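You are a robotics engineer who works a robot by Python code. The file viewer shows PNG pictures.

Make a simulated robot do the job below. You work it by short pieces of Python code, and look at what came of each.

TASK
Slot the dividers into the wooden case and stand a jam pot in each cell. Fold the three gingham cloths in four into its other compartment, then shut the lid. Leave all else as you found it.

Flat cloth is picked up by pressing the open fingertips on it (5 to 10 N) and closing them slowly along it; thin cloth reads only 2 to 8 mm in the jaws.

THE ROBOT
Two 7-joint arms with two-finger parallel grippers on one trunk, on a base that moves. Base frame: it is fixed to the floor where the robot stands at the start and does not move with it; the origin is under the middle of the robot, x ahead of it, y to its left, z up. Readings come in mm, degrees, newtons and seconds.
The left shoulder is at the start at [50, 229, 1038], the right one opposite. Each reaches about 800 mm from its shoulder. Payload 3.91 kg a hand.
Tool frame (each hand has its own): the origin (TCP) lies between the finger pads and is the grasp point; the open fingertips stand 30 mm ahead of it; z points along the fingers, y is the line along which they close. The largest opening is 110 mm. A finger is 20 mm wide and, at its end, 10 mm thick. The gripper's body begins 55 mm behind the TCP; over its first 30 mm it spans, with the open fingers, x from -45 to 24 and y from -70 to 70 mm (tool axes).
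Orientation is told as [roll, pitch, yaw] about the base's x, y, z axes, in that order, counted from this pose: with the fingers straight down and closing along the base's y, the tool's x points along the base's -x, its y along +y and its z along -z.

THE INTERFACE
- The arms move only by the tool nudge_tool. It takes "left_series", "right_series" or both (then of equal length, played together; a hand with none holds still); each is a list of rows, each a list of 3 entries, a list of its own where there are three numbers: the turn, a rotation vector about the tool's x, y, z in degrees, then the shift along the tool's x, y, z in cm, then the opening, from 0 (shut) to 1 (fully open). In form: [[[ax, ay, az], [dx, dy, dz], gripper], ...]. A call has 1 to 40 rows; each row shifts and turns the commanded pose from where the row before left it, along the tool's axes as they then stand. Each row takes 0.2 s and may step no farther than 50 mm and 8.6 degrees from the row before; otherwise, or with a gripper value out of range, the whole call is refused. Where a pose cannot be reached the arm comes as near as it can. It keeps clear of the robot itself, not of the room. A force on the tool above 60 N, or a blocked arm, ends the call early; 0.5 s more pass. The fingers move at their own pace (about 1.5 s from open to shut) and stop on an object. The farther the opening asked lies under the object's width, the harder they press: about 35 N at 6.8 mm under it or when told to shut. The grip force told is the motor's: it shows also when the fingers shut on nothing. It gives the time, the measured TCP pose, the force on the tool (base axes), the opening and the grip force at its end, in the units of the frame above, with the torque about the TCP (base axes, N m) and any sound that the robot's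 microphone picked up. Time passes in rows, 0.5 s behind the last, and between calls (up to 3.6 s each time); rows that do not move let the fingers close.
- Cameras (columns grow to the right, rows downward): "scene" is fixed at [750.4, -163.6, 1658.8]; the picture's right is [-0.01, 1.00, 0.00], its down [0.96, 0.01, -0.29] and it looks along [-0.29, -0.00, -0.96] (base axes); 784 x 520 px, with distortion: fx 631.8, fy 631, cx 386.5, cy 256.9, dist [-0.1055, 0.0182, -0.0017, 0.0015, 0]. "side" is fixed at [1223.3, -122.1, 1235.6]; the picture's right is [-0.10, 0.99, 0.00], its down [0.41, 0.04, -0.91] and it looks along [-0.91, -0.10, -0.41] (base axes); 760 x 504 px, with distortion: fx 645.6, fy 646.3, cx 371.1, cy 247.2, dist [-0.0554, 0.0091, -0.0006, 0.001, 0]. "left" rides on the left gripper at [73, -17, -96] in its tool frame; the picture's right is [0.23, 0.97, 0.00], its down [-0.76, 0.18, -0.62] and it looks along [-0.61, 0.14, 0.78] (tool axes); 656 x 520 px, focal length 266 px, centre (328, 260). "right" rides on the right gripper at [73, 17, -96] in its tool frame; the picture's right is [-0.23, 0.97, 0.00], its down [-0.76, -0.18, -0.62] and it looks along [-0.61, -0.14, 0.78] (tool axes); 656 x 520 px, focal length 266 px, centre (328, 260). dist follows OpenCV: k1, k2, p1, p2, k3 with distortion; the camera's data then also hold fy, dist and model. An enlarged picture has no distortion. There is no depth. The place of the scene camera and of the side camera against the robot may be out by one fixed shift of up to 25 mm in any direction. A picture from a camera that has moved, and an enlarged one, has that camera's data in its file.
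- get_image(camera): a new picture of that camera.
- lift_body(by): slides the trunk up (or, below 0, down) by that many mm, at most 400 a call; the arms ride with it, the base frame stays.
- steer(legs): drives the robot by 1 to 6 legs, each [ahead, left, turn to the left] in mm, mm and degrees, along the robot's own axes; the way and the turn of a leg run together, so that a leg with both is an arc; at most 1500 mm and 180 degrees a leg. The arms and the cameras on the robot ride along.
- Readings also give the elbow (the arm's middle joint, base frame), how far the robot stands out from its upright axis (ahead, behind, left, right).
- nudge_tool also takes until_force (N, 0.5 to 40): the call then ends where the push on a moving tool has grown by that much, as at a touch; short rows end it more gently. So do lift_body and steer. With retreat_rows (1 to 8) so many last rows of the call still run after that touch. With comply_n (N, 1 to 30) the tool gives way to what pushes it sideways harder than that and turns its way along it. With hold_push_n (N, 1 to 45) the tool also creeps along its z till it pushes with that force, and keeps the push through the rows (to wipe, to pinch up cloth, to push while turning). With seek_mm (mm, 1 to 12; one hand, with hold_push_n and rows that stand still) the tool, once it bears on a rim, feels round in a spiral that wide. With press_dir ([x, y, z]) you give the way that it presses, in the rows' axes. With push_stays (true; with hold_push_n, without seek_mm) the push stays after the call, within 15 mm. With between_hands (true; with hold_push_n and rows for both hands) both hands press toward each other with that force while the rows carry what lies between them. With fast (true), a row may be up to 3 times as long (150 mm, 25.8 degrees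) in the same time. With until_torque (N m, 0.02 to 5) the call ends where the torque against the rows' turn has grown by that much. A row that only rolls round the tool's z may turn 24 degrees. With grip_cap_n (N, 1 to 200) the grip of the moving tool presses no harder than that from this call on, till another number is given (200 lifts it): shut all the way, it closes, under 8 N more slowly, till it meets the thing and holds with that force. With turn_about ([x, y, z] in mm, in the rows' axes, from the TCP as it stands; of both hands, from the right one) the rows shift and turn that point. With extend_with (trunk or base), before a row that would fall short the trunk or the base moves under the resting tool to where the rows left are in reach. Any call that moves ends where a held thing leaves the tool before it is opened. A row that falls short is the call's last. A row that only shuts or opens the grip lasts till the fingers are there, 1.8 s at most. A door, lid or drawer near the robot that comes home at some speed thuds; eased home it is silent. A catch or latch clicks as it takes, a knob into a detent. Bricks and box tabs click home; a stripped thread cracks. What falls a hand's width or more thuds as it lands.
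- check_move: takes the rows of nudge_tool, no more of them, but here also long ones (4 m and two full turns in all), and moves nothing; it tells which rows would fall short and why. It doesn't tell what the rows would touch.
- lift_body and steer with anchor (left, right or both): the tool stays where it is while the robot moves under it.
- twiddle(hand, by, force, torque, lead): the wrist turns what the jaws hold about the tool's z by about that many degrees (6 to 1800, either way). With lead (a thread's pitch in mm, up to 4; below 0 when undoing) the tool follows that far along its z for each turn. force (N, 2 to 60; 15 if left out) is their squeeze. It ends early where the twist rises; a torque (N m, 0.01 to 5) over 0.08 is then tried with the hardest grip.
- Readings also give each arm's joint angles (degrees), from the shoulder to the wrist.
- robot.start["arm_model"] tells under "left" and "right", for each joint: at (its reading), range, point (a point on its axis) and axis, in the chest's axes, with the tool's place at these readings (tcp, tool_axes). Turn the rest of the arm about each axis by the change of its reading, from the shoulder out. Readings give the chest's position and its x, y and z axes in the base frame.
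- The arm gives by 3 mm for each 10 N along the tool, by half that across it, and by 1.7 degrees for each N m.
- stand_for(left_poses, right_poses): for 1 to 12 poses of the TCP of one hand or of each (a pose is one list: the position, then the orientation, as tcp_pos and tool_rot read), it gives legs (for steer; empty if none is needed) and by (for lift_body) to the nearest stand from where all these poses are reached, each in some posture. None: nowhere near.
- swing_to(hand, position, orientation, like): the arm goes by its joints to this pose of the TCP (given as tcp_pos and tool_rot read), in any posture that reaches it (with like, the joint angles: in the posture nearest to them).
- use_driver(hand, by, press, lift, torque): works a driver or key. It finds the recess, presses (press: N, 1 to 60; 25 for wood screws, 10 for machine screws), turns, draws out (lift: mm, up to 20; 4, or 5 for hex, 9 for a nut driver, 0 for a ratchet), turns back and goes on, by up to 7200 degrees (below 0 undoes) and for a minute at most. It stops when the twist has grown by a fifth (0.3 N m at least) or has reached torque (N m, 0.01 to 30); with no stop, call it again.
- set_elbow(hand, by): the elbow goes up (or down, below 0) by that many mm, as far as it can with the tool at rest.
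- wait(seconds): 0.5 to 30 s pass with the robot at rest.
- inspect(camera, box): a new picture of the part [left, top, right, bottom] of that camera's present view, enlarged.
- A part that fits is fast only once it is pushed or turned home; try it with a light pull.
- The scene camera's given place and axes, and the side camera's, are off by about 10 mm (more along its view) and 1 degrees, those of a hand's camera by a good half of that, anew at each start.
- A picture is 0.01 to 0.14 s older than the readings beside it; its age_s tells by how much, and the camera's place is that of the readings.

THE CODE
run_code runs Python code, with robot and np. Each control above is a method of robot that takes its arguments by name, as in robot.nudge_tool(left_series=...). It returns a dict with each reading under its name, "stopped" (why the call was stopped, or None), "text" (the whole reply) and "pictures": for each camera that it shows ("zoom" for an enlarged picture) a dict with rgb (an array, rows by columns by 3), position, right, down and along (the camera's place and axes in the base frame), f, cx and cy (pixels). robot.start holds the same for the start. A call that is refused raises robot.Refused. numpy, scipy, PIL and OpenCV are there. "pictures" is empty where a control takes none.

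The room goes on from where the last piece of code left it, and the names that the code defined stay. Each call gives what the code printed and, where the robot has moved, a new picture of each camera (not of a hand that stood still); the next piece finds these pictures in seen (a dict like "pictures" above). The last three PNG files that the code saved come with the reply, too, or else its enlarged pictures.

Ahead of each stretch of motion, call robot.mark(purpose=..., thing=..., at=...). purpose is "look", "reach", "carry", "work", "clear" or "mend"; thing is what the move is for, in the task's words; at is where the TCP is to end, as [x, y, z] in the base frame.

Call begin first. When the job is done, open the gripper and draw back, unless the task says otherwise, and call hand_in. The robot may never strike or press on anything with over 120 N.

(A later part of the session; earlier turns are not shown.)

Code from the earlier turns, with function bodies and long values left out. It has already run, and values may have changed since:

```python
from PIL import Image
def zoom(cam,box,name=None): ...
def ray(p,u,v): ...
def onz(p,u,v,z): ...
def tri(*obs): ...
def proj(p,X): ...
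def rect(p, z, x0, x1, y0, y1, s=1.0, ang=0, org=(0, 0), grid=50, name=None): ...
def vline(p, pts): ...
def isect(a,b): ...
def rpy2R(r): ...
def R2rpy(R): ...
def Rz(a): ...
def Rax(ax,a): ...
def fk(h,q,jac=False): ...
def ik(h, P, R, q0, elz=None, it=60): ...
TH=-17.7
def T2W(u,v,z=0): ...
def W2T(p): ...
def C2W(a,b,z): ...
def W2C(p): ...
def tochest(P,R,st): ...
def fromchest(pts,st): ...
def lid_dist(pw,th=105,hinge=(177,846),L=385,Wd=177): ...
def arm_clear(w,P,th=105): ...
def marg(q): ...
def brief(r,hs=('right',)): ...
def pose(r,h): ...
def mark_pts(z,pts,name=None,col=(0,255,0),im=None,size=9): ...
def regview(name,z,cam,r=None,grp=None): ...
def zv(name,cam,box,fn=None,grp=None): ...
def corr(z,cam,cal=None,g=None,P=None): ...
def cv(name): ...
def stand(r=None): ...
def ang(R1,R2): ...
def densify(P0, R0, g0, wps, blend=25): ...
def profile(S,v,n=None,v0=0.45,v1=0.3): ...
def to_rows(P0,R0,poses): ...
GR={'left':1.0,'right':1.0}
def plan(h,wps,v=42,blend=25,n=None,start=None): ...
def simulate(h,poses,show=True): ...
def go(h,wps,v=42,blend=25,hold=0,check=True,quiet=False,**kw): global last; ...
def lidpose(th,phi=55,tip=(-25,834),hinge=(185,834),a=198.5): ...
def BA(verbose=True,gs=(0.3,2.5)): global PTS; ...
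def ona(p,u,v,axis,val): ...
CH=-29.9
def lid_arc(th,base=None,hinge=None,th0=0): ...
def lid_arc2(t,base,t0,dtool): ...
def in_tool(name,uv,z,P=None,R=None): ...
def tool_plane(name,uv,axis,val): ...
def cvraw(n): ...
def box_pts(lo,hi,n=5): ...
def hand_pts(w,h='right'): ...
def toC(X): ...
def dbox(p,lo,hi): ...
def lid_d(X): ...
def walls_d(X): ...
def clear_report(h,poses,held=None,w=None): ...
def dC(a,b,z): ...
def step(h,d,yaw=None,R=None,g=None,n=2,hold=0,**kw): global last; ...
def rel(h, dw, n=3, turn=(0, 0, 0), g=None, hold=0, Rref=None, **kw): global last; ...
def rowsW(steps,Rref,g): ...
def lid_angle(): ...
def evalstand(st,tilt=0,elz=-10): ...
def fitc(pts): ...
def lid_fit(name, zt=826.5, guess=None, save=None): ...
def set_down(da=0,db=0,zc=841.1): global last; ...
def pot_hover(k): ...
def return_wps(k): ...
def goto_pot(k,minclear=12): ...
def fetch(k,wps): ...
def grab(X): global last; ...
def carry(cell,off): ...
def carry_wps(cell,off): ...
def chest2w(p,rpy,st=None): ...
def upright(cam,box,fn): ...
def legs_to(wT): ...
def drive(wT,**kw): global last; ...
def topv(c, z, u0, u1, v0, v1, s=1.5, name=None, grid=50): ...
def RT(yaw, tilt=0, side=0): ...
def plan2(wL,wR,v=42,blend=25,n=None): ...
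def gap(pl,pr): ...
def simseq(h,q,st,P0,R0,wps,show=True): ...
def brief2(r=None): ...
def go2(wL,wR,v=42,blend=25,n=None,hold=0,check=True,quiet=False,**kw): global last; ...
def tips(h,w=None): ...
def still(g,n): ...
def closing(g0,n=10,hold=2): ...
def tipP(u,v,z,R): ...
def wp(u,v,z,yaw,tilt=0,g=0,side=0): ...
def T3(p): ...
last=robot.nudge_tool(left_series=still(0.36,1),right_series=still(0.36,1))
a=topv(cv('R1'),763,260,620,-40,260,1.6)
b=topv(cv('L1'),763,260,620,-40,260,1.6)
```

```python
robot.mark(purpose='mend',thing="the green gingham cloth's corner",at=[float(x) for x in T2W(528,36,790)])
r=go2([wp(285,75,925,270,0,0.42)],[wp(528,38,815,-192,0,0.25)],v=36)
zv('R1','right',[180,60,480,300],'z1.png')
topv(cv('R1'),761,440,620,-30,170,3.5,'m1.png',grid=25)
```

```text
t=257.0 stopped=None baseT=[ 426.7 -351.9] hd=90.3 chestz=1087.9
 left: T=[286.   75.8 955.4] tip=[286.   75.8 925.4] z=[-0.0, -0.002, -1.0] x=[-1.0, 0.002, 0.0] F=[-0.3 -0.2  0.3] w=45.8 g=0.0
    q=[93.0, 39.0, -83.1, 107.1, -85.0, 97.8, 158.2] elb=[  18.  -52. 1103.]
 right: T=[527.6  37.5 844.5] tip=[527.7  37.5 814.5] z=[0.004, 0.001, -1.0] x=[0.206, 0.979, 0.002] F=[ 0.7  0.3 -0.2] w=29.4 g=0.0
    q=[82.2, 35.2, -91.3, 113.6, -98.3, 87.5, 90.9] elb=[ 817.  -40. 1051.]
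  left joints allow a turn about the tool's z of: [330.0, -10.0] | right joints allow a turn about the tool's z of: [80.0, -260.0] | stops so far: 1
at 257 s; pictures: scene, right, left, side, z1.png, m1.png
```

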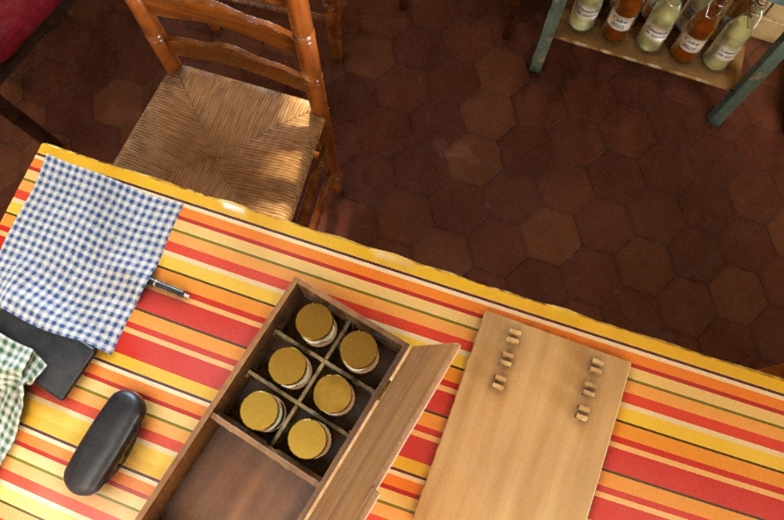

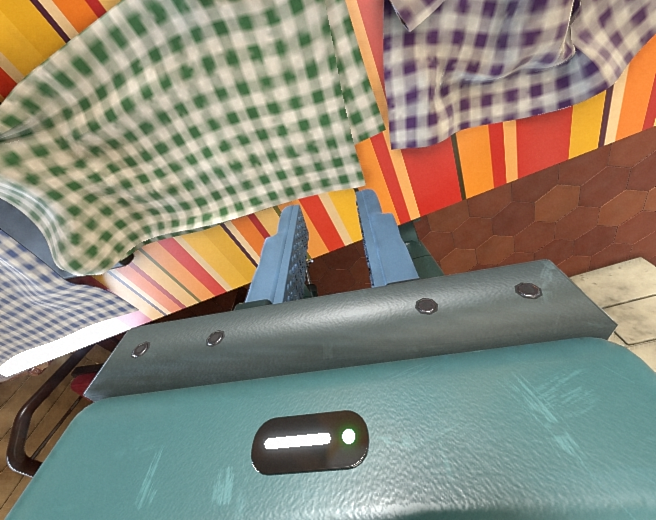

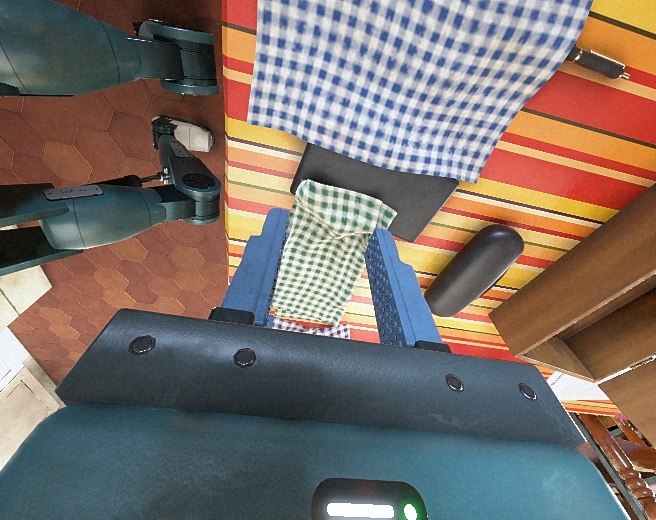

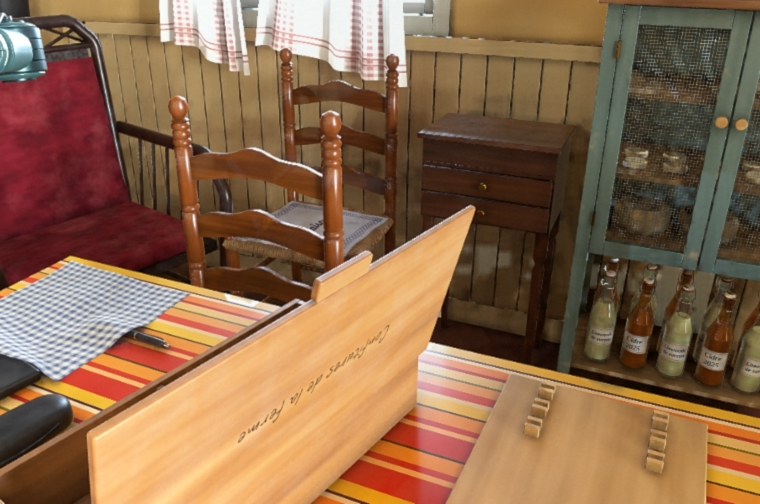

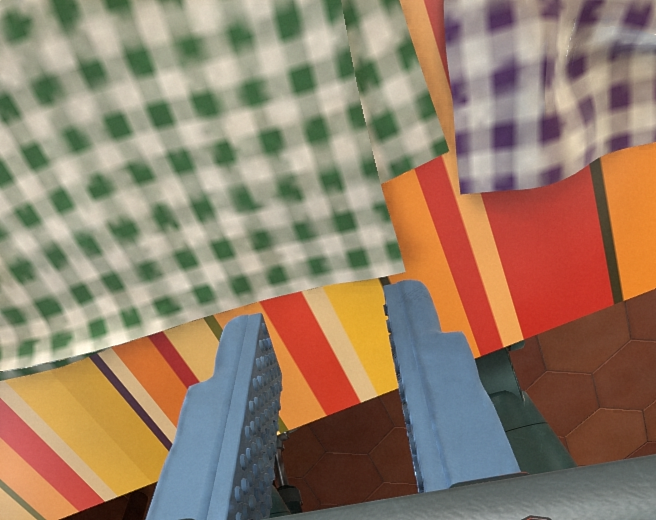

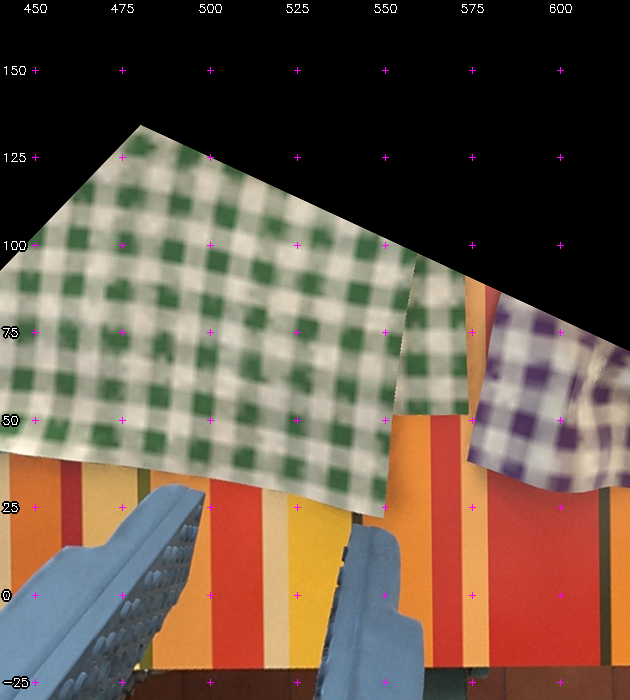

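```python
def pinch(hs,g0,f=7,nw=5,n=None):
    global last
    n=n or max(4,int(g0*110/4.2))
    last=robot.nudge_tool(**{h+'_series':still(g0,nw)+closing(g0,n,1) for h in hs},hold_push_n=f)
    for h in hs: GR[h]=0
    brief2()
r=go('right',[wp(525.3,32.6,764.5,-192,0,0.25)],v=26,quiet=True)
if r is not None and not r['stopped']: pinch(['right'],0.25,6)
```

```text
t=261.2 stopped=None baseT=[ 426.7 -351.9] hd=90.3 chestz=1088.0
 left: T=[286.1  75.5 955.4] tip=[286.   75.4 925.4] z=[-0.002, -0.003, -1.0] x=[-1.0, 0.002, 0.002] F=[-0.5  0.2  0.2] w=45.8 g=0.1
    q=[93.0, 38.9, -83.1, 107.0, -85.0, 97.8, 158.3] elb=[  18.  -52. 1103.]
 right: T=[524.4  33.1 790.7] tip=[524.2  33.2 760.7] z=[-0.005, 0.003, -1.0] x=[0.206, 0.979, 0.002] F=[ 1.5 -0.4  6.9] w=1.8 g=35.4
    q=[76.4, 34.4, -94.7, 111.7, -105.2, 82.5, 90.9] elb=[ 813.  -43. 1023.]
  right joints allow a turn about the tool's z of: [80.0, -260.0] | stops so far: 1
at 261 s; pictures: scene, right, side
```

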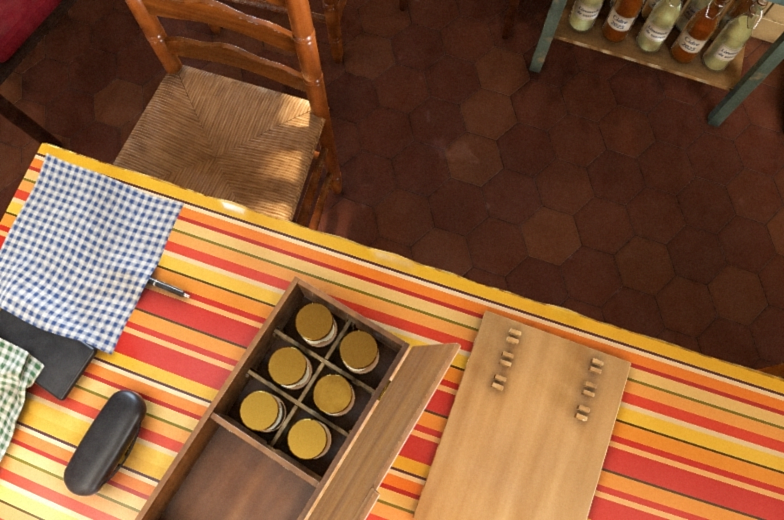

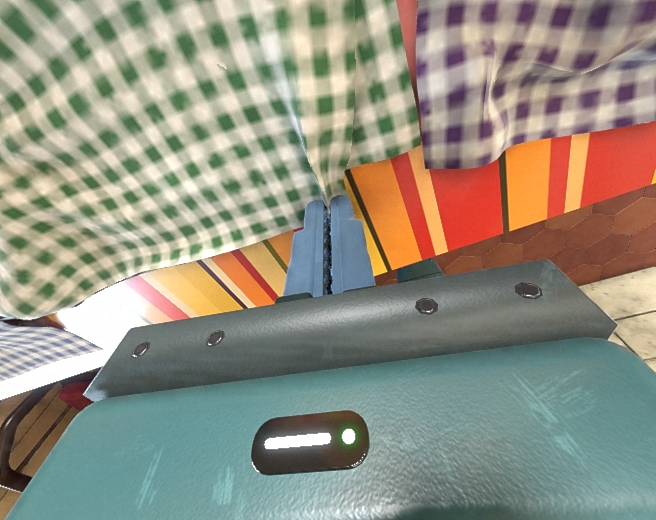

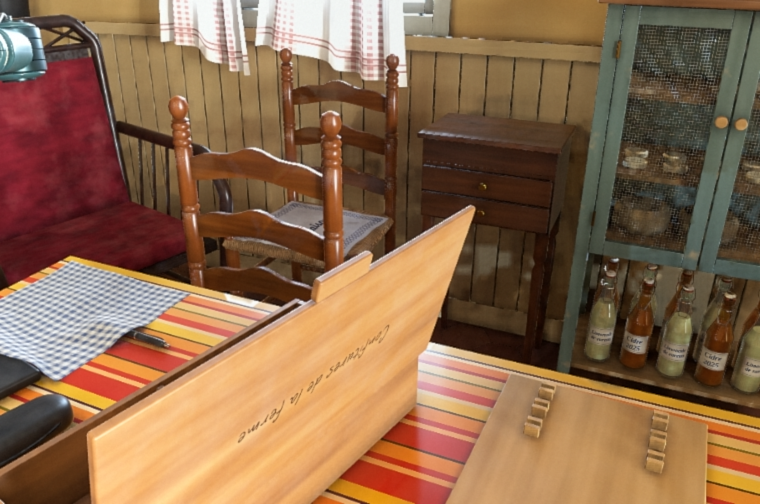

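```python
r=go('right',[wp(530,42,778,-187,0,0),wp(536,56,767,-180,0,0)],v=10,blend=8,quiet=True)
last=robot.nudge_tool(right_series=still(0.33,1));GR['right']=0.33
robot.mark(purpose='reach',thing='the green gingham cloth',at=[float(x) for x in T2W(452,105,790)])
r=go('right',[wp(532,60,805,-180,0,0.36),wp(455,103,868,-180,0,0.42)],v=32,quiet=True);brief2()
zv('R1','right',[110,0,560,330],'z1.png');zv('L1','left',[230,140,450,340],'z2.png')
topv(cv('R1'),763,280,620,-30,220,2.5,'m1.png',grid=50)
```

```text
t=266.0 stopped=None baseT=[ 426.7 -351.9] hd=90.3 chestz=1087.9
 left: T=[286.1  75.9 955.2] tip=[286.   75.8 925.2] z=[-0.002, -0.003, -1.0] x=[-1.0, 0.002, 0.002] F=[-0.3 -0.1  0.3] w=45.8 g=0.1
    q=[93.0, 38.9, -83.1, 107.0, -85.0, 97.8, 158.3] elb=[  18.  -52. 1103.]
 right: T=[454.8 103.3 898. ] tip=[455.  103.2 868. ] z=[0.005, -0.002, -1.0] x=[0.0, 1.0, -0.002] F=[ 0.8  0.5 -0.4] w=45.8 g=0.0
    q=[87.6, 18.7, -86.9, 91.8, -92.2, 92.7, 73.2] elb=[ 736.   -2. 1076.]
  right joints allow a turn about the tool's z of: [100.0, -240.0] | stops so far: 1
at 266 s; pictures: scene, right, side, z1.png, z2.png, m1.png
```

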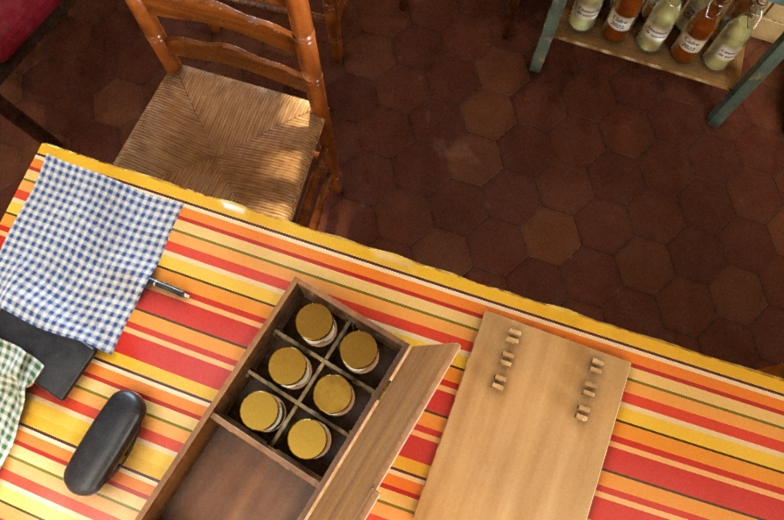

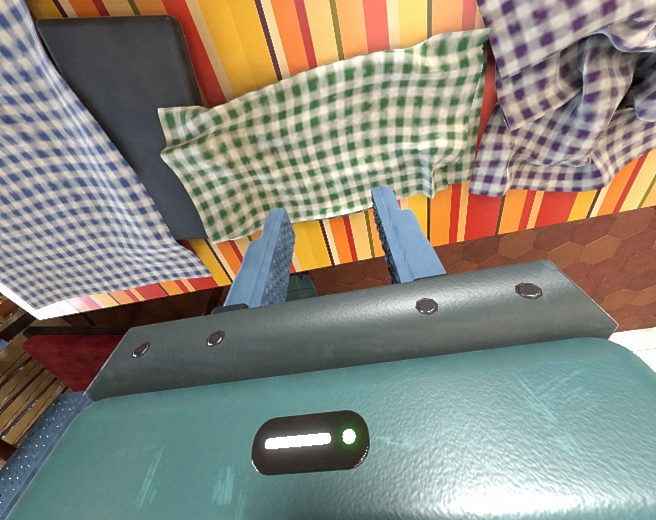

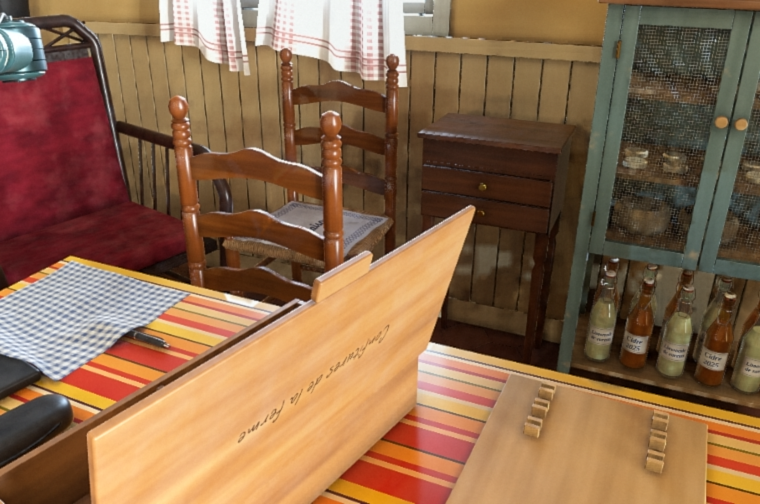

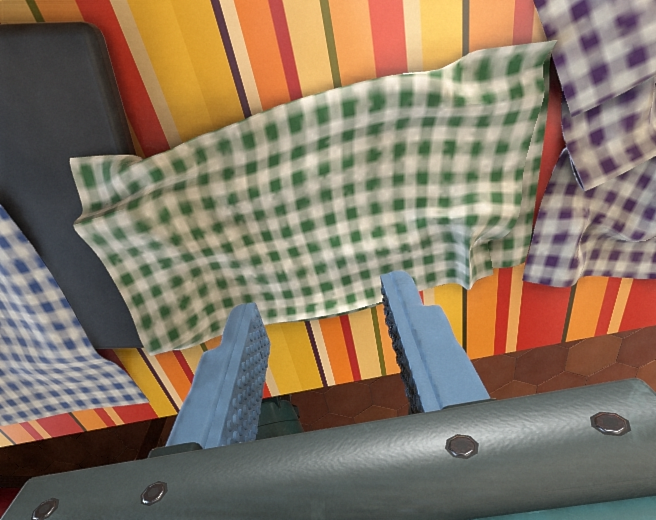

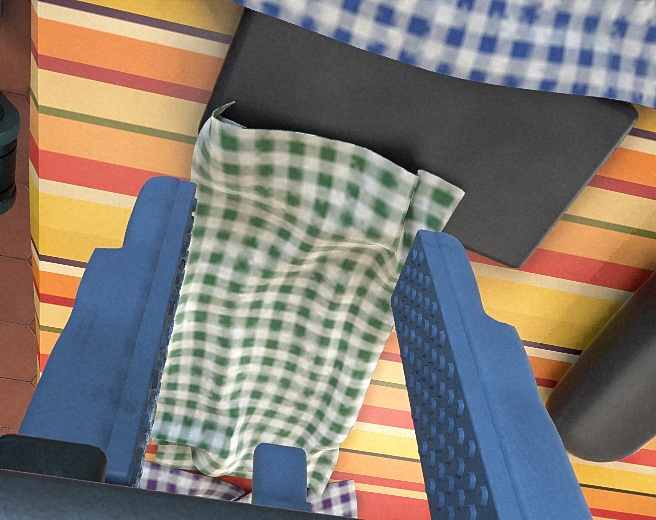

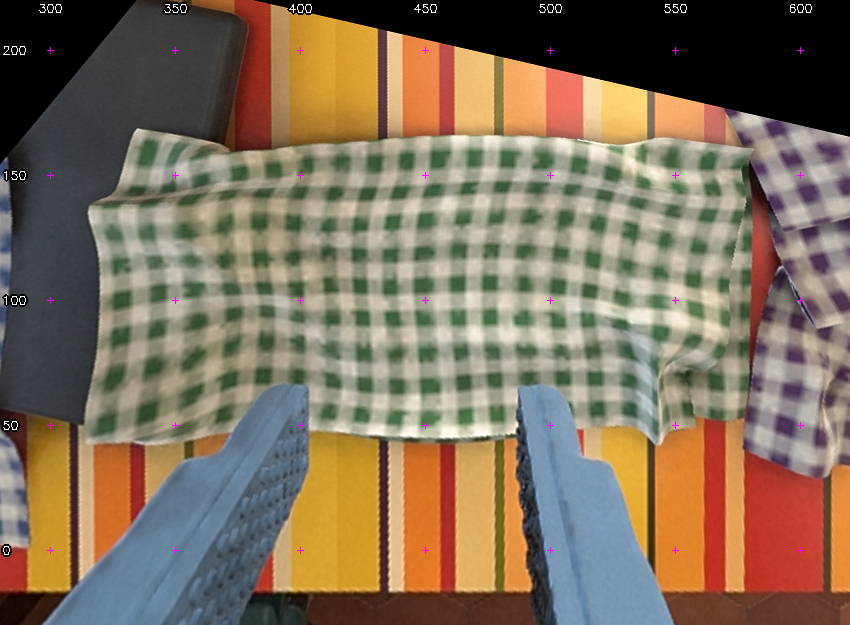

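```python
def RC(tilt,dy=0): return Rz(CH-TH)@RT(-90+dy,tilt)
def wc(a,b,z,tilt,g=0,dy=0):
    R=RC(tilt,dy);return (C2W(a,b,z)-30*R[:,2],R,g)
lay=[wc(296,115,965,35),wc(296,135,872,45),wc(296,95,818,28),wc(296,56,782,12),wc(296,56,880,12)]
print([T3(w[0]) for w in lay])
q0=simseq('right',last['right_joint angles'],stand(),*pose(last,'right'),[wp(448,105,760,-180),wp(448,105,975,-180,0)])
st0=stand();Pc,Rc=tochest(*wp(448,105,975,-180,0)[:2],st0)
for u0,hd in ((427,140),(400,150),(380,160),(360,170)):
    b=T2W(u0,-352);st=(b[0],b[1],hd+TH,st0[3]);print('---',u0,hd)
    P=fromchest(Pc[None],st)[0];R=Rz(st[2])@Rc;print('hand after turn',T3(P))
    simseq('right',q0,st,P,R,lay)
```

```text
[array([413.6, 511.9, 989.6]), array([417. , 527.5, 893.2]), array([410. , 495.4, 844.5]), array([403.4, 465. , 811.3]), array([403.4, 465. , 909.3])]
right [448. 105. 790.] [  78.   17.  -94.   87. -101.   82.   72.] err 0.0 elbow [ 724.   -6. 1023.]
right [ 448.  105. 1005.] [ 97.  16. -80.  87. -83. 102.  73.] err 0.0 elbow [ 722.   -1. 1130.]
--- 427 140
hand after turn [  91.1  -39.6 1005. ]
right [414. 512. 990.] [  98.   59.  -93.   49. -118.   75.  -36.] err 0.0 elbow [ 566.  164. 1113.]
right [417. 528. 893.] [  87.   60.  -98.   53. -127.   59.  -20.] err 0.0 elbow [ 573.  164. 1075.]
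right [410. 495. 844.] [  83.   58.  -94.   46. -110.   63.  -32.] err 0.0 elbow [ 559.  164. 1063.]
right [403. 465. 811.] [ 79.  52. -90.  34. -95.  71. -44.] err 0.0 elbow [ 532.  164. 1049.]
right [403. 465. 909.] [ 91.  55. -90.  39. -99.  82. -43.] err 0.0 elbow [ 546.  166. 1091.]
--- 400 150
hand after turn [  15.  -102.7 1005. ]
right [414. 512. 990.] [  98.   82.  -89.   62. -121.   78.  -37.] err 0.0 elbow [ 567.  167. 1098.]
right [417. 528. 893.] [  86.   83.  -97.   65. -129.   58.  -19.] err 0.0 elbow [ 573.  165. 1081.]
right [410. 495. 844.] [  83.   80.  -97.   60. -109.   61.  -30.] err 0.0 elbow [ 561.  169. 1077.]
right [403. 465. 811.] [ 80.  76. -97.  51. -91.  67. -41.] err 0.0 elbow [ 541.  173. 1069.]
right [403. 465. 909.] [ 93.  79. -92.  55. -99.  83. -42.] err 0.0 elbow [ 554.  171. 1091.]
--- 380 160
hand after turn [ -42.5 -173.3 1005. ]
right [414. 512. 990.] [  96.  100.  -83.   68. -122.   78.  -41.] err 0.0 elbow [ 551.  158. 1086.]
right [417. 528. 893.] [  89.  102. -101.   71. -128.   55.  -21.] err 0.0 elbow [ 558.  154. 1085.]
right [410. 495. 844.] [  89.   99. -105.   66. -108.   59.  -32.] err 0.0 elbow [ 546.  160. 1083.]
right [403. 465. 811.] [  89.   95. -109.   58.  -88.   64.  -44.] err 0.0 elbow [ 526.  169. 1081.]
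right [403. 465. 909.] [  96.   98.  -93.   61. -101.   84.  -45.] err 0.0 elbow [ 540.  163. 1084.]
--- 360 170
hand after turn [ -87.1 -249.4 1005. ]
right [414. 512. 990.] [  84.  118.  -78.   68. -114.   72.  -45.] err 23.7 elbow [ 524.  139. 1106.]
right [417. 528. 893.] [  88.  119. -101.   71. -125.   50.  -27.] err 0.0 elbow [ 528.  137. 1088.]
right [410. 495. 844.] [  91.  116. -105.   66. -106.   57.  -39.] err 0.0 elbow [ 517.  144. 1081.]
right [403. 465. 811.] [  95.  112. -111.   58.  -91.   66.  -50.] err 0.0 elbow [ 499.  154. 1071.]
right [403. 465. 909.] [ 88. 115. -88.  61. -97.  81. -51.] err 0.0 elbow [ 510.  149. 1092.]
at 266 s; pictures: none, as the robot has not moved
```

```python
r=go('right',[wp(448,105,767,-180,0,0.42)],v=32,quiet=True)
robot.mark(purpose='work',thing='the green gingham cloth',at=[float(x) for x in T2W(448,105,790)])
if r is not None and not r['stopped']: pinch(['right'],0.42,8)
zv('R1','right',[110,0,560,330],'z1.png');zv('L1','left',[230,140,450,340],'z2.png')
```

```text
t=276.1 stopped=None baseT=[ 426.7 -351.9] hd=90.3 chestz=1088.0
 left: T=[286.   75.4 955.4] tip=[286.   75.3 925.4] z=[-0.002, -0.003, -1.0] x=[-1.0, 0.002, 0.002] F=[-0.5 -0.6  0.5] w=45.8 g=0.2
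    q=[93.0, 38.9, -83.1, 107.0, -85.0, 97.8, 158.3] elb=[  18.  -52. 1103.]
 right: T=[447.1 105.1 790.5] tip=[447.  105.2 760.5] z=[-0.005, 0.003, -1.0] x=[0.002, 1.0, 0.003] F=[-0.1  0.1  7.5] w=3.5 g=11.8
    q=[77.6, 16.6, -93.2, 87.1, -101.7, 82.5, 71.9] elb=[ 724.   -6. 1022.]
  right joints allow a turn about the tool's z of: [100.0, -240.0] | stops so far: 1
at 276 s; pictures: scene, right, side, z1.png, z2.png
```

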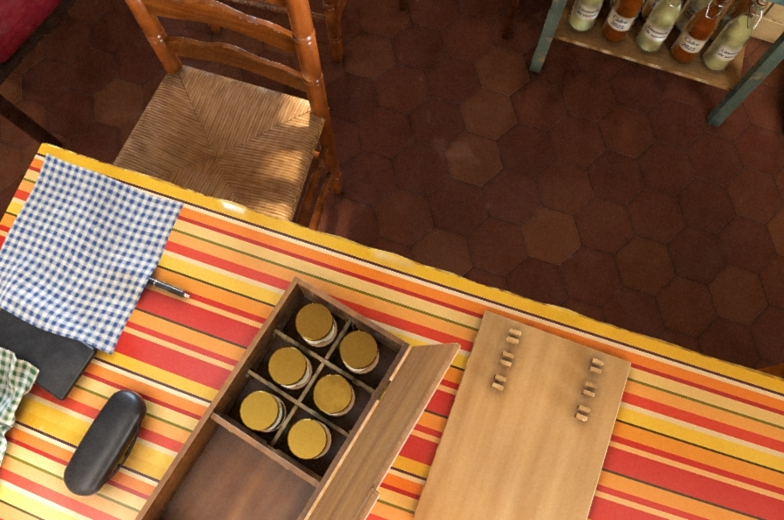

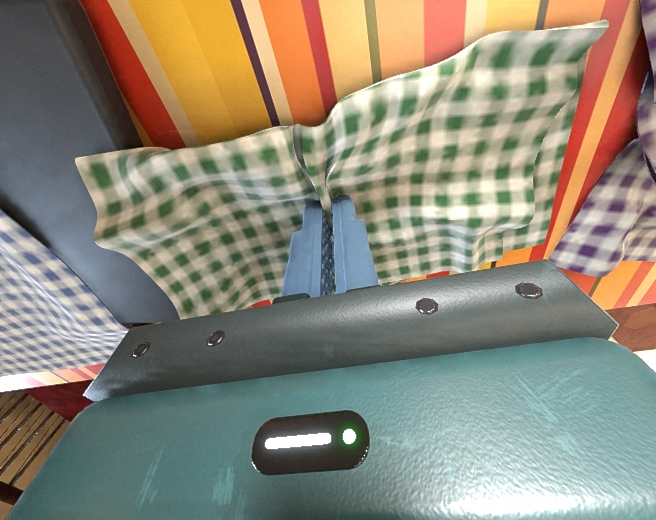

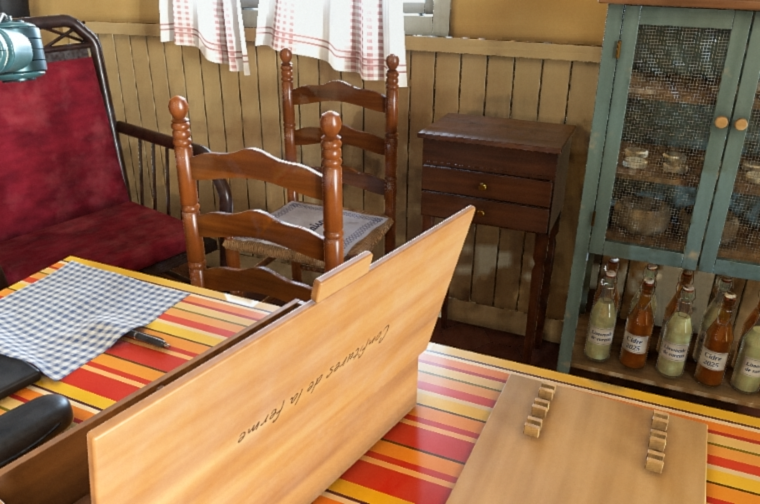

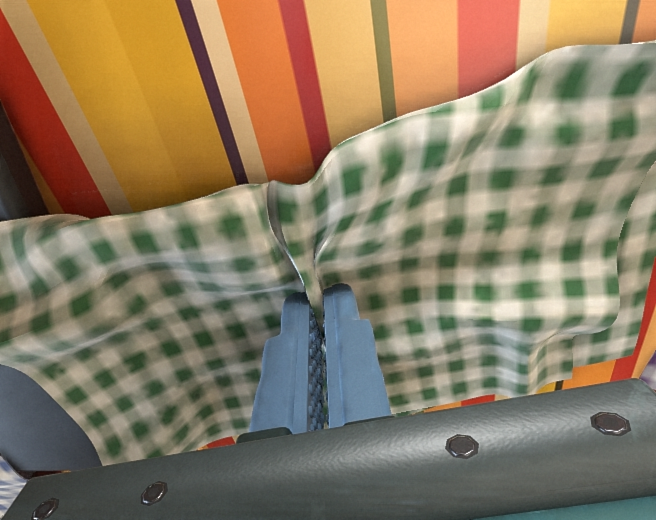

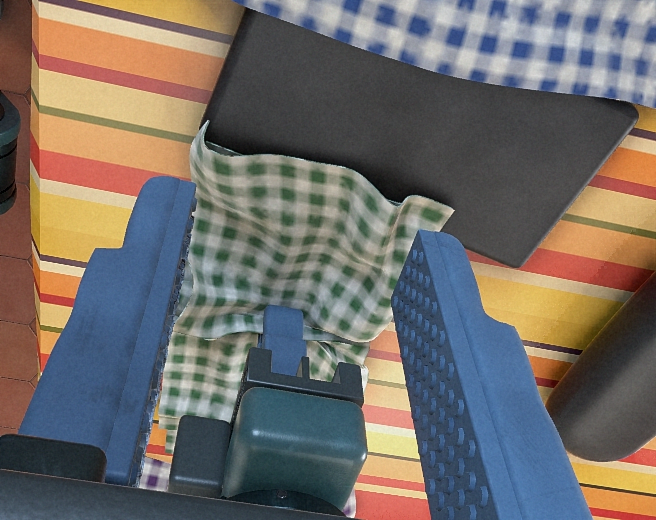

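```python
robot.mark(purpose='carry',thing='the green gingham cloth',at=[float(x) for x in wc(296,56,782,12)[0]])
r=go('right',[wp(450,108,875,-180,0,0),wp(450,190,972,-160,0,0)],v=26,blend=45,quiet=True);brief2()
zv('R1','right',[200,60,460,300],'z1.png');zv('a2','scene',[0,330,150,520],'z2.png');zv('L1','left',[230,190,470,370],'z3.png')
```

```text
t=278.9 stopped=None baseT=[ 426.7 -351.9] hd=90.3 chestz=1087.9
 left: T=[286.1  75.8 955.2] tip=[286.1  75.7 925.2] z=[-0.002, -0.003, -1.0] x=[-1.0, 0.002, 0.002] F=[-0.2 -0.3  0.5] w=45.8 g=0.1
    q=[93.0, 38.9, -83.1, 107.0, -85.0, 97.8, 158.3] elb=[  18.  -52. 1103.]
 right: T=[450.2 190.  997.3] tip=[450.2 189.7 967.3] z=[0.001, -0.007, -1.0] x=[-0.34, 0.94, -0.007] F=[ 0.9  0.3 -0.2] w=3.5 g=11.8
    q=[97.1, 8.0, -82.0, 61.7, -87.7, 101.5, 34.8] elb=[ 678.    4. 1129.]
  right joints allow a turn about the tool's z of: [140.0, -200.0] | stops so far: 1
at 280 s; pictures: scene, right, side, z1.png, z2.png, z3.png
```

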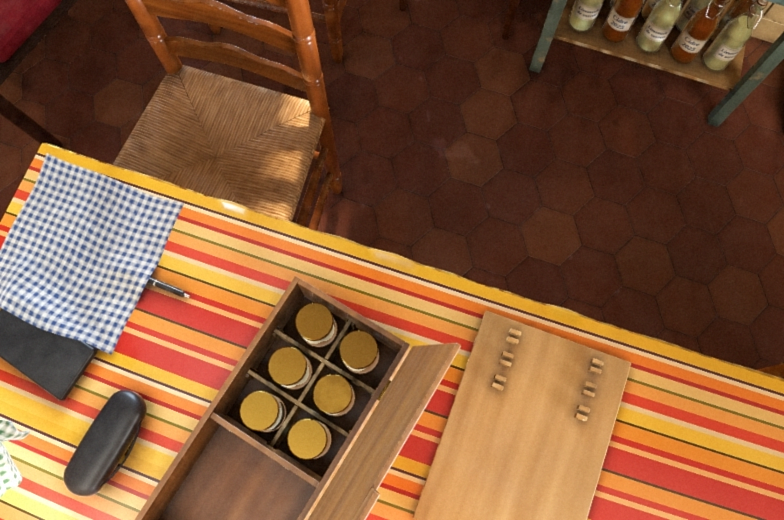

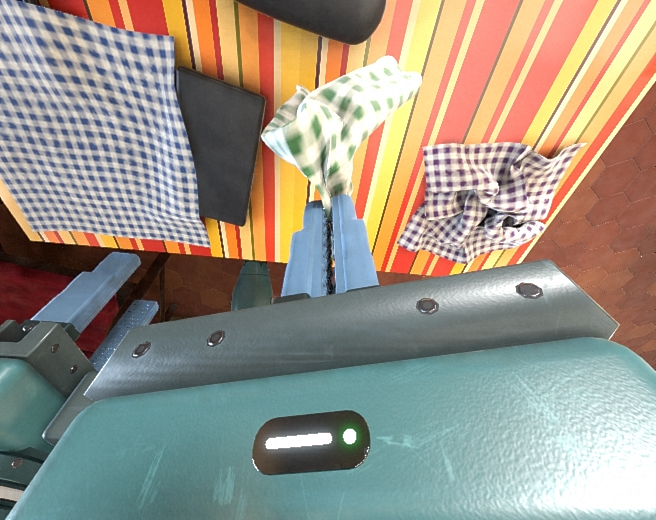

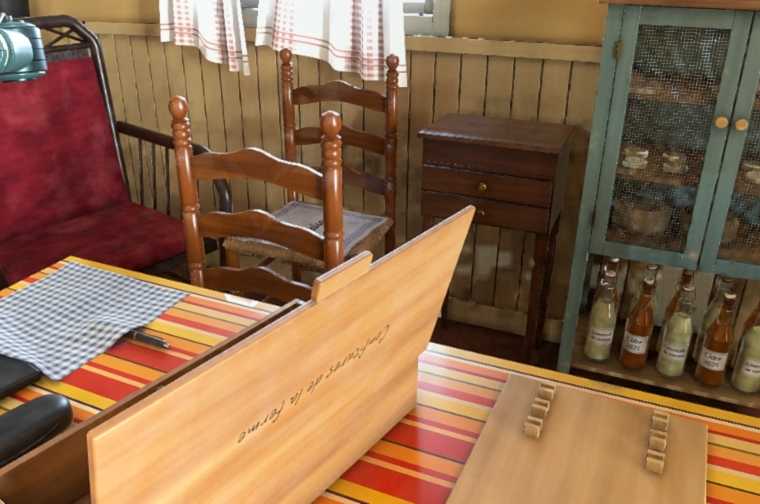

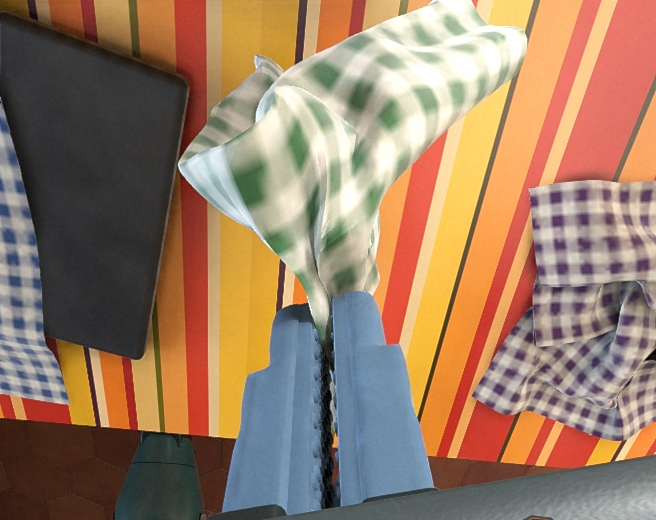

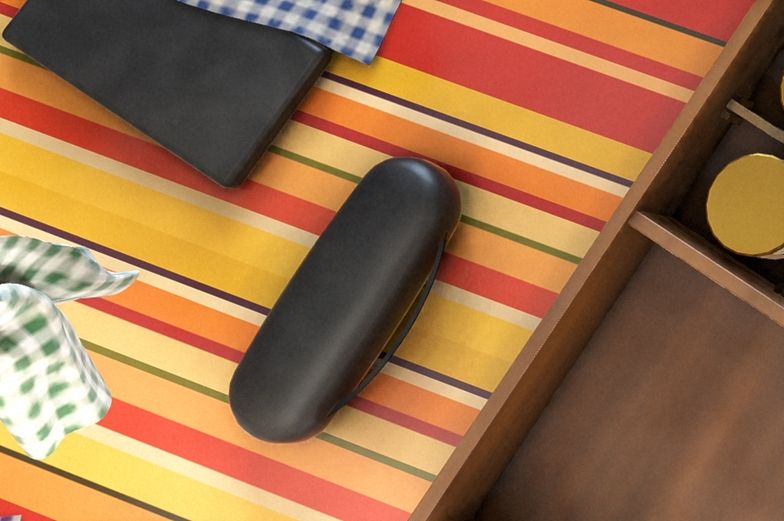

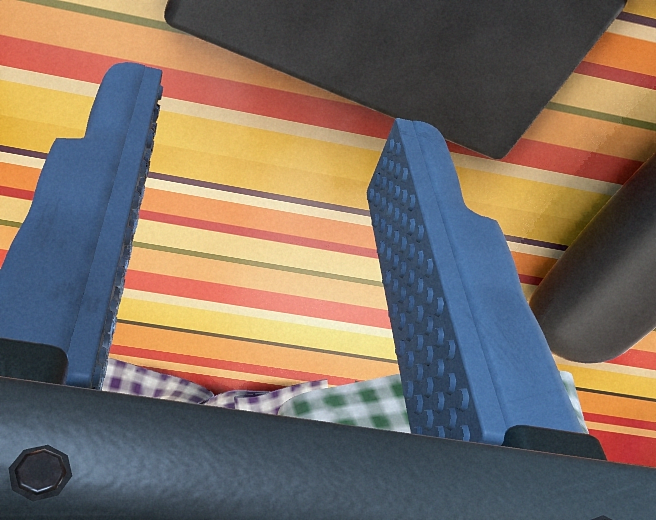

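```python
def driveT(wT,**kw):
    global last
    L=legs_to(wT);print(np.round(L));last=robot.steer(legs=L,**kw);brief2()
driveT([(405,-354,140)],anchor='right')
```

```text
[[ 8. 21. 50.]]
t=286.8 stopped=None baseT=[ 403.9 -356.4] hd=138.7 chestz=1087.8
 left: T=[ -10.  -177.2  955.1] tip=[  -9.9 -177.3  925.1] z=[0.001, -0.004, -1.0] x=[-0.661, -0.75, 0.002] F=[-0.  -0.2  0.4] w=45.8 g=0.0
    q=[93.0, 38.9, -83.1, 107.0, -85.0, 97.8, 158.3] elb=[ -92. -463. 1103.]
 right: T=[459.8 189.6 996.8] tip=[459.8 189.5 966.8] z=[0.001, -0.002, -1.0] x=[-0.324, 0.946, -0.002] F=[ 0.3  0.7 -0.2] w=3.5 g=11.7
    q=[93.1, 94.1, -73.6, 115.8, -81.3, 107.7, 53.1] elb=[ 724.   82. 1093.]
  stops so far: 1
at 287 s; pictures: scene, right, left, side
```

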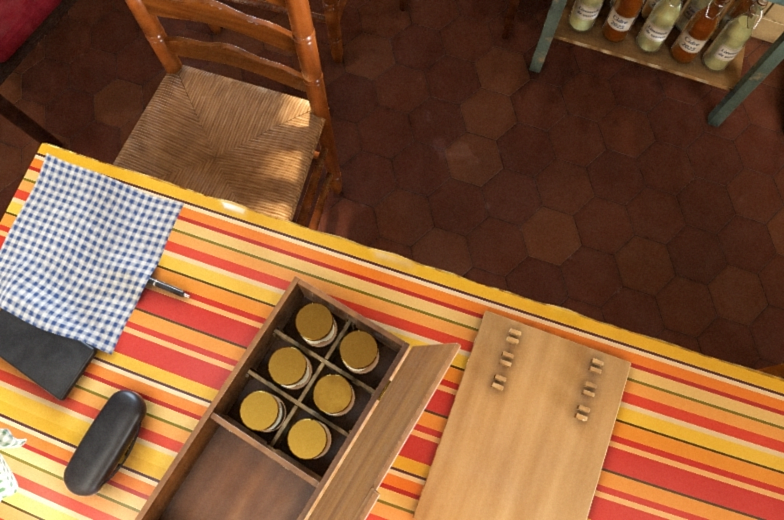

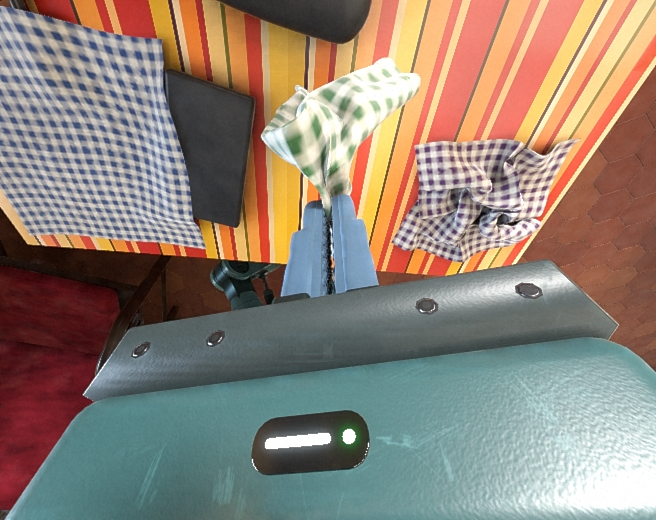

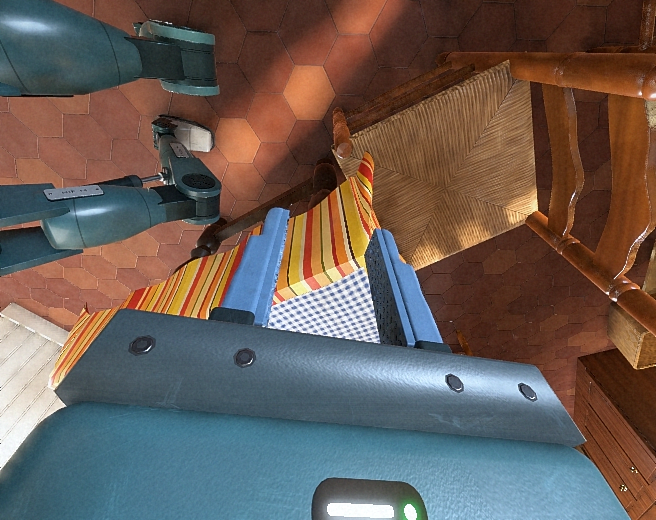

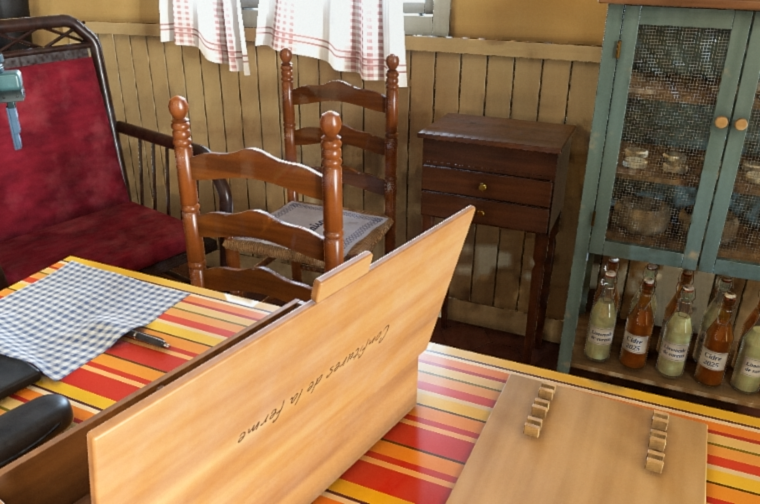

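```python
r=go('right',[wc(298,88,962,30)],v=30,quiet=True);brief2();print(W2C(pose(last,'right')[0]))
zv('R1','right',[120,0,560,330],'z1.png');zv('a2','scene',[90,370,330,520],'z2.png');zv('a3','side',[0,330,220,504],'z3.png')
```

```text
t=291.2 stopped=None baseT=[ 403.9 -356.4] hd=138.7 chestz=1089.5
 left: T=[ -10.  -177.3  955. ] tip=[  -9.9 -177.4  925. ] z=[0.001, -0.004, -1.0] x=[-0.661, -0.75, 0.002] F=[-0.  -0.5  0. ] w=45.8 g=0.0
    q=[92.8, 39.0, -83.2, 107.1, -85.2, 97.6, 158.3] elb=[ -91. -464. 1104.]
 right: T=[410.9 487.4 988.4] tip=[414.1 502.2 962.5] z=[0.108, 0.493, -0.863] x=[-0.977, 0.211, -0.002] F=[ 0.4  0.6 -0.5] w=3.5 g=10.6
    q=[91.9, 61.6, -79.0, 54.0, -120.8, 82.2, -37.7] elb=[ 567.  157. 1099.]
  right joints allow a turn about the tool's z of: [210.0, -130.0] | stops so far: 1
[298.516  73.257 988.4  ]
at 292 s; pictures: scene, right, side, z1.png, z2.png, z3.png
```

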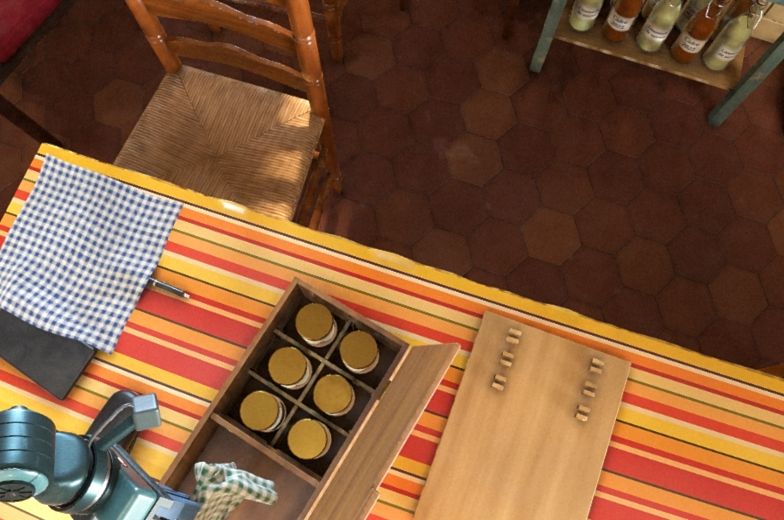

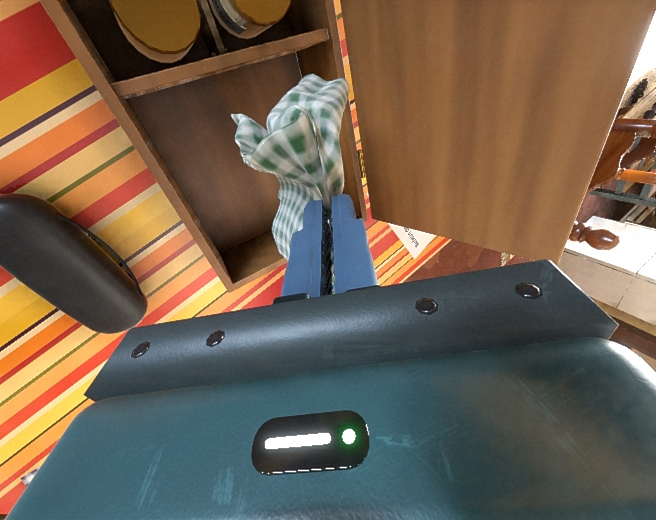

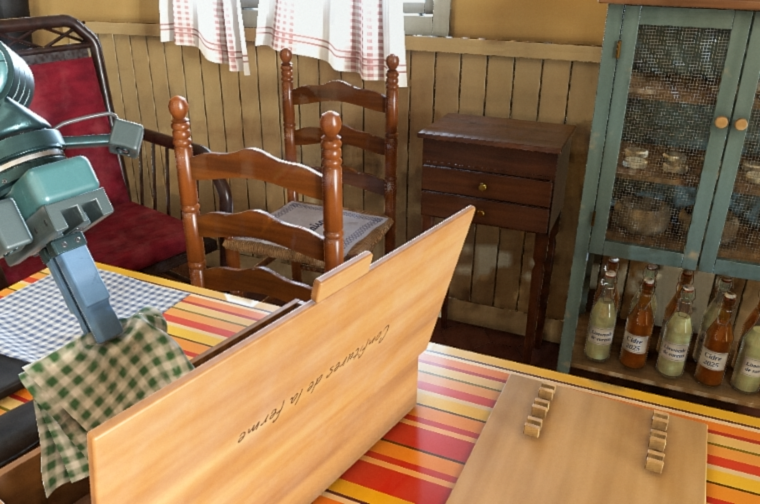

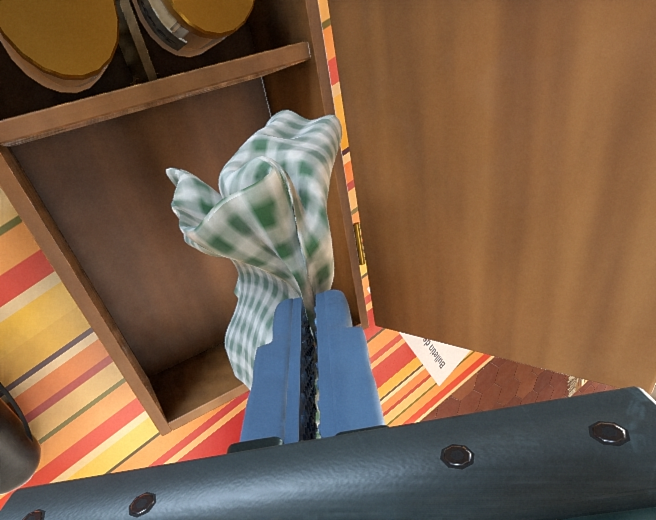

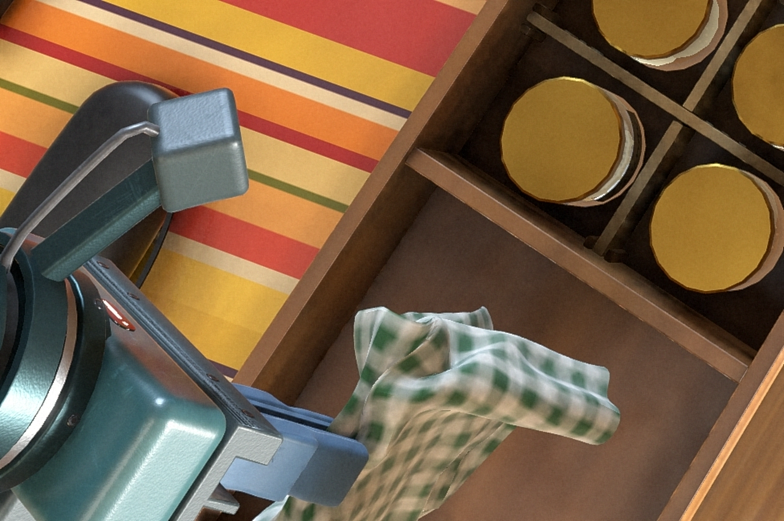

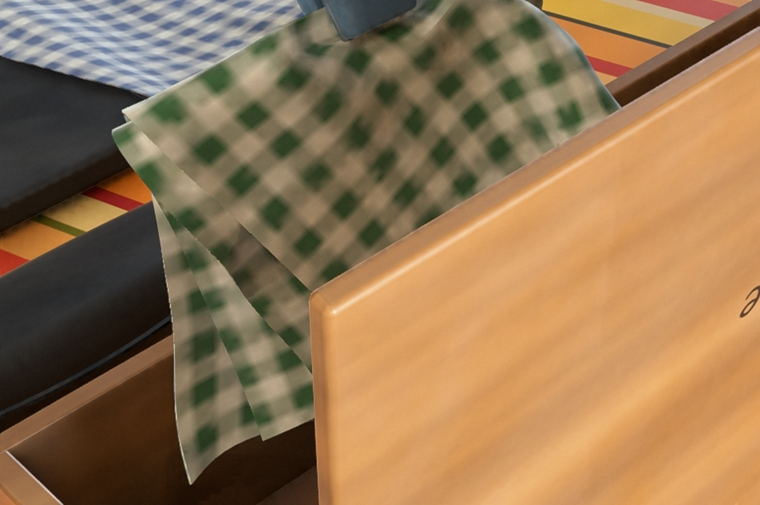

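```python
for nm,o in (('R spine end',[('R1',310,115),('a2',612,405)]),('L spine end',[('R1',170,170),('a2',487,310)]),('ridge spine',[('R1',187,240),('a2',357,313)])):
    X,e=tri(*[(cv(n),u,v) for n,u,v in o]);print(nm,W2C(X).round(1),e)
for p in ((8,147),(310,62),(168,420),(163,434)): print('rim hand',W2C(onz(cv('R1'),*p,838)).round(1))
for p in ((418,170),(740,380)): print('rim scene',W2C(onz(cv('a2'),*p,838)).round(1))
def onb(c,u,v,b):
    o,d=ray(c,u,v);o2=W2C(o);d2=W2C(o+d)-o2;return o2+d2*(b-o2[1])/d2[1]
for p in ((190,484),(262,440),(312,290),(112,130),(125,110)): print(p,[onb(cv('a3'),*p,b).round(0) for b in (80,100,120)])
print('tips side',onb(cv('a3'),380,25,90))
```

```text
R spine end [240.6 146.2 885.7] [3.0, 3.0]
L spine end [244.3  80.5 853.3] [5.4, 5.4]
ridge spine [254.5  58.6 949.8] [5.4, 5.4]
rim hand [223.6  21.  838. ]
rim hand [223.7 180.3 838. ]
rim hand [390.5  18.  838. ]
rim hand [399.   10.3 838. ]
rim scene [211.   20.9 838. ]
rim scene [210.4 179.2 838. ]
(190, 484) [array([363.,  80., 849.]), array([370., 100., 867.]), array([377., 120., 885.])]
(262, 440) [array([342.,  80., 848.]), array([350., 100., 866.]), array([358., 120., 885.])]
(312, 290) [array([319.,  80., 886.]), array([328., 100., 902.]), array([337., 120., 919.])]
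(112, 130) [array([358.,  80., 963.]), array([365., 100., 976.]), array([372., 120., 989.])]
(125, 110) [array([354.,  80., 967.]), array([361., 100., 979.]), array([368., 120., 992.])]
tips side [289.503  90.    962.267]
at 292 s; pictures: none, as the robot has not moved
```

```python
wps=[wc(294,102,903,42),wc(294,148,893,46),wc(294,138,868,44),wc(294,102,824,32),wc(294,66,781,10)]
rows,poses=plan('right',wps,17,14);print(len(rows));o=simulate('right',poses)
print([int(walls_d(p+hand_pts(4)@r.T).min()) for p,r,g in poses],[int(lid_d(p+hand_pts(4)@r.T).min()) for p,r,g in poses])
r=go('right',wps,v=17,blend=14,quiet=True);brief2()
zv('R1','right',[120,0,560,330],'z1.png');zv('a2','scene',[130,390,330,520],'z2.png')
```

```text
21
sim end q [  77.554   41.778  -75.598   10.828 -102.804   73.271  -59.597] max err 1.6 0.1 elbow [ 787.938 -726.225 1041.799]
[129, 120, 110, 98, 84, 78, 65, 56, 50, 43, 35, 29, 25, 24, 23, 23, 23, 22, 20, 19, 18] [117, 111, 104, 97, 85, 69, 53, 48, 51, 56, 61, 69, 76, 83, 89, 91, 89, 87, 85, 83, 82]
t=297.6 stopped=None baseT=[ 403.9 -356.5] hd=138.7 chestz=1089.9
 left: T=[  -9.9 -177.1  955. ] tip=[  -9.9 -177.2  925. ] z=[0.001, -0.004, -1.0] x=[-0.663, -0.749, 0.002] F=[-0.3 -0.5  0.5] w=45.8 g=0.1
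    q=[92.8, 38.9, -83.2, 107.1, -85.3, 97.6, 158.3] elb=[ -92. -463. 1105.]
 right: T=[402.8 473.6 809.9] tip=[403.8 478.6 780.3] z=[0.035, 0.167, -0.985] x=[-0.977, 0.213, 0.002] F=[ 0.5  0.9 -0.3] w=3.5 g=10.8
    q=[78.7, 38.5, -81.5, 3.7, -96.4, 72.5, -63.1] elb=[ 446.  149. 1043.]
  right joints allow a turn about the tool's z of: [230.0, -110.0] | stops so far: 1
at 298 s; pictures: scene, right, side, z1.png, z2.png
```

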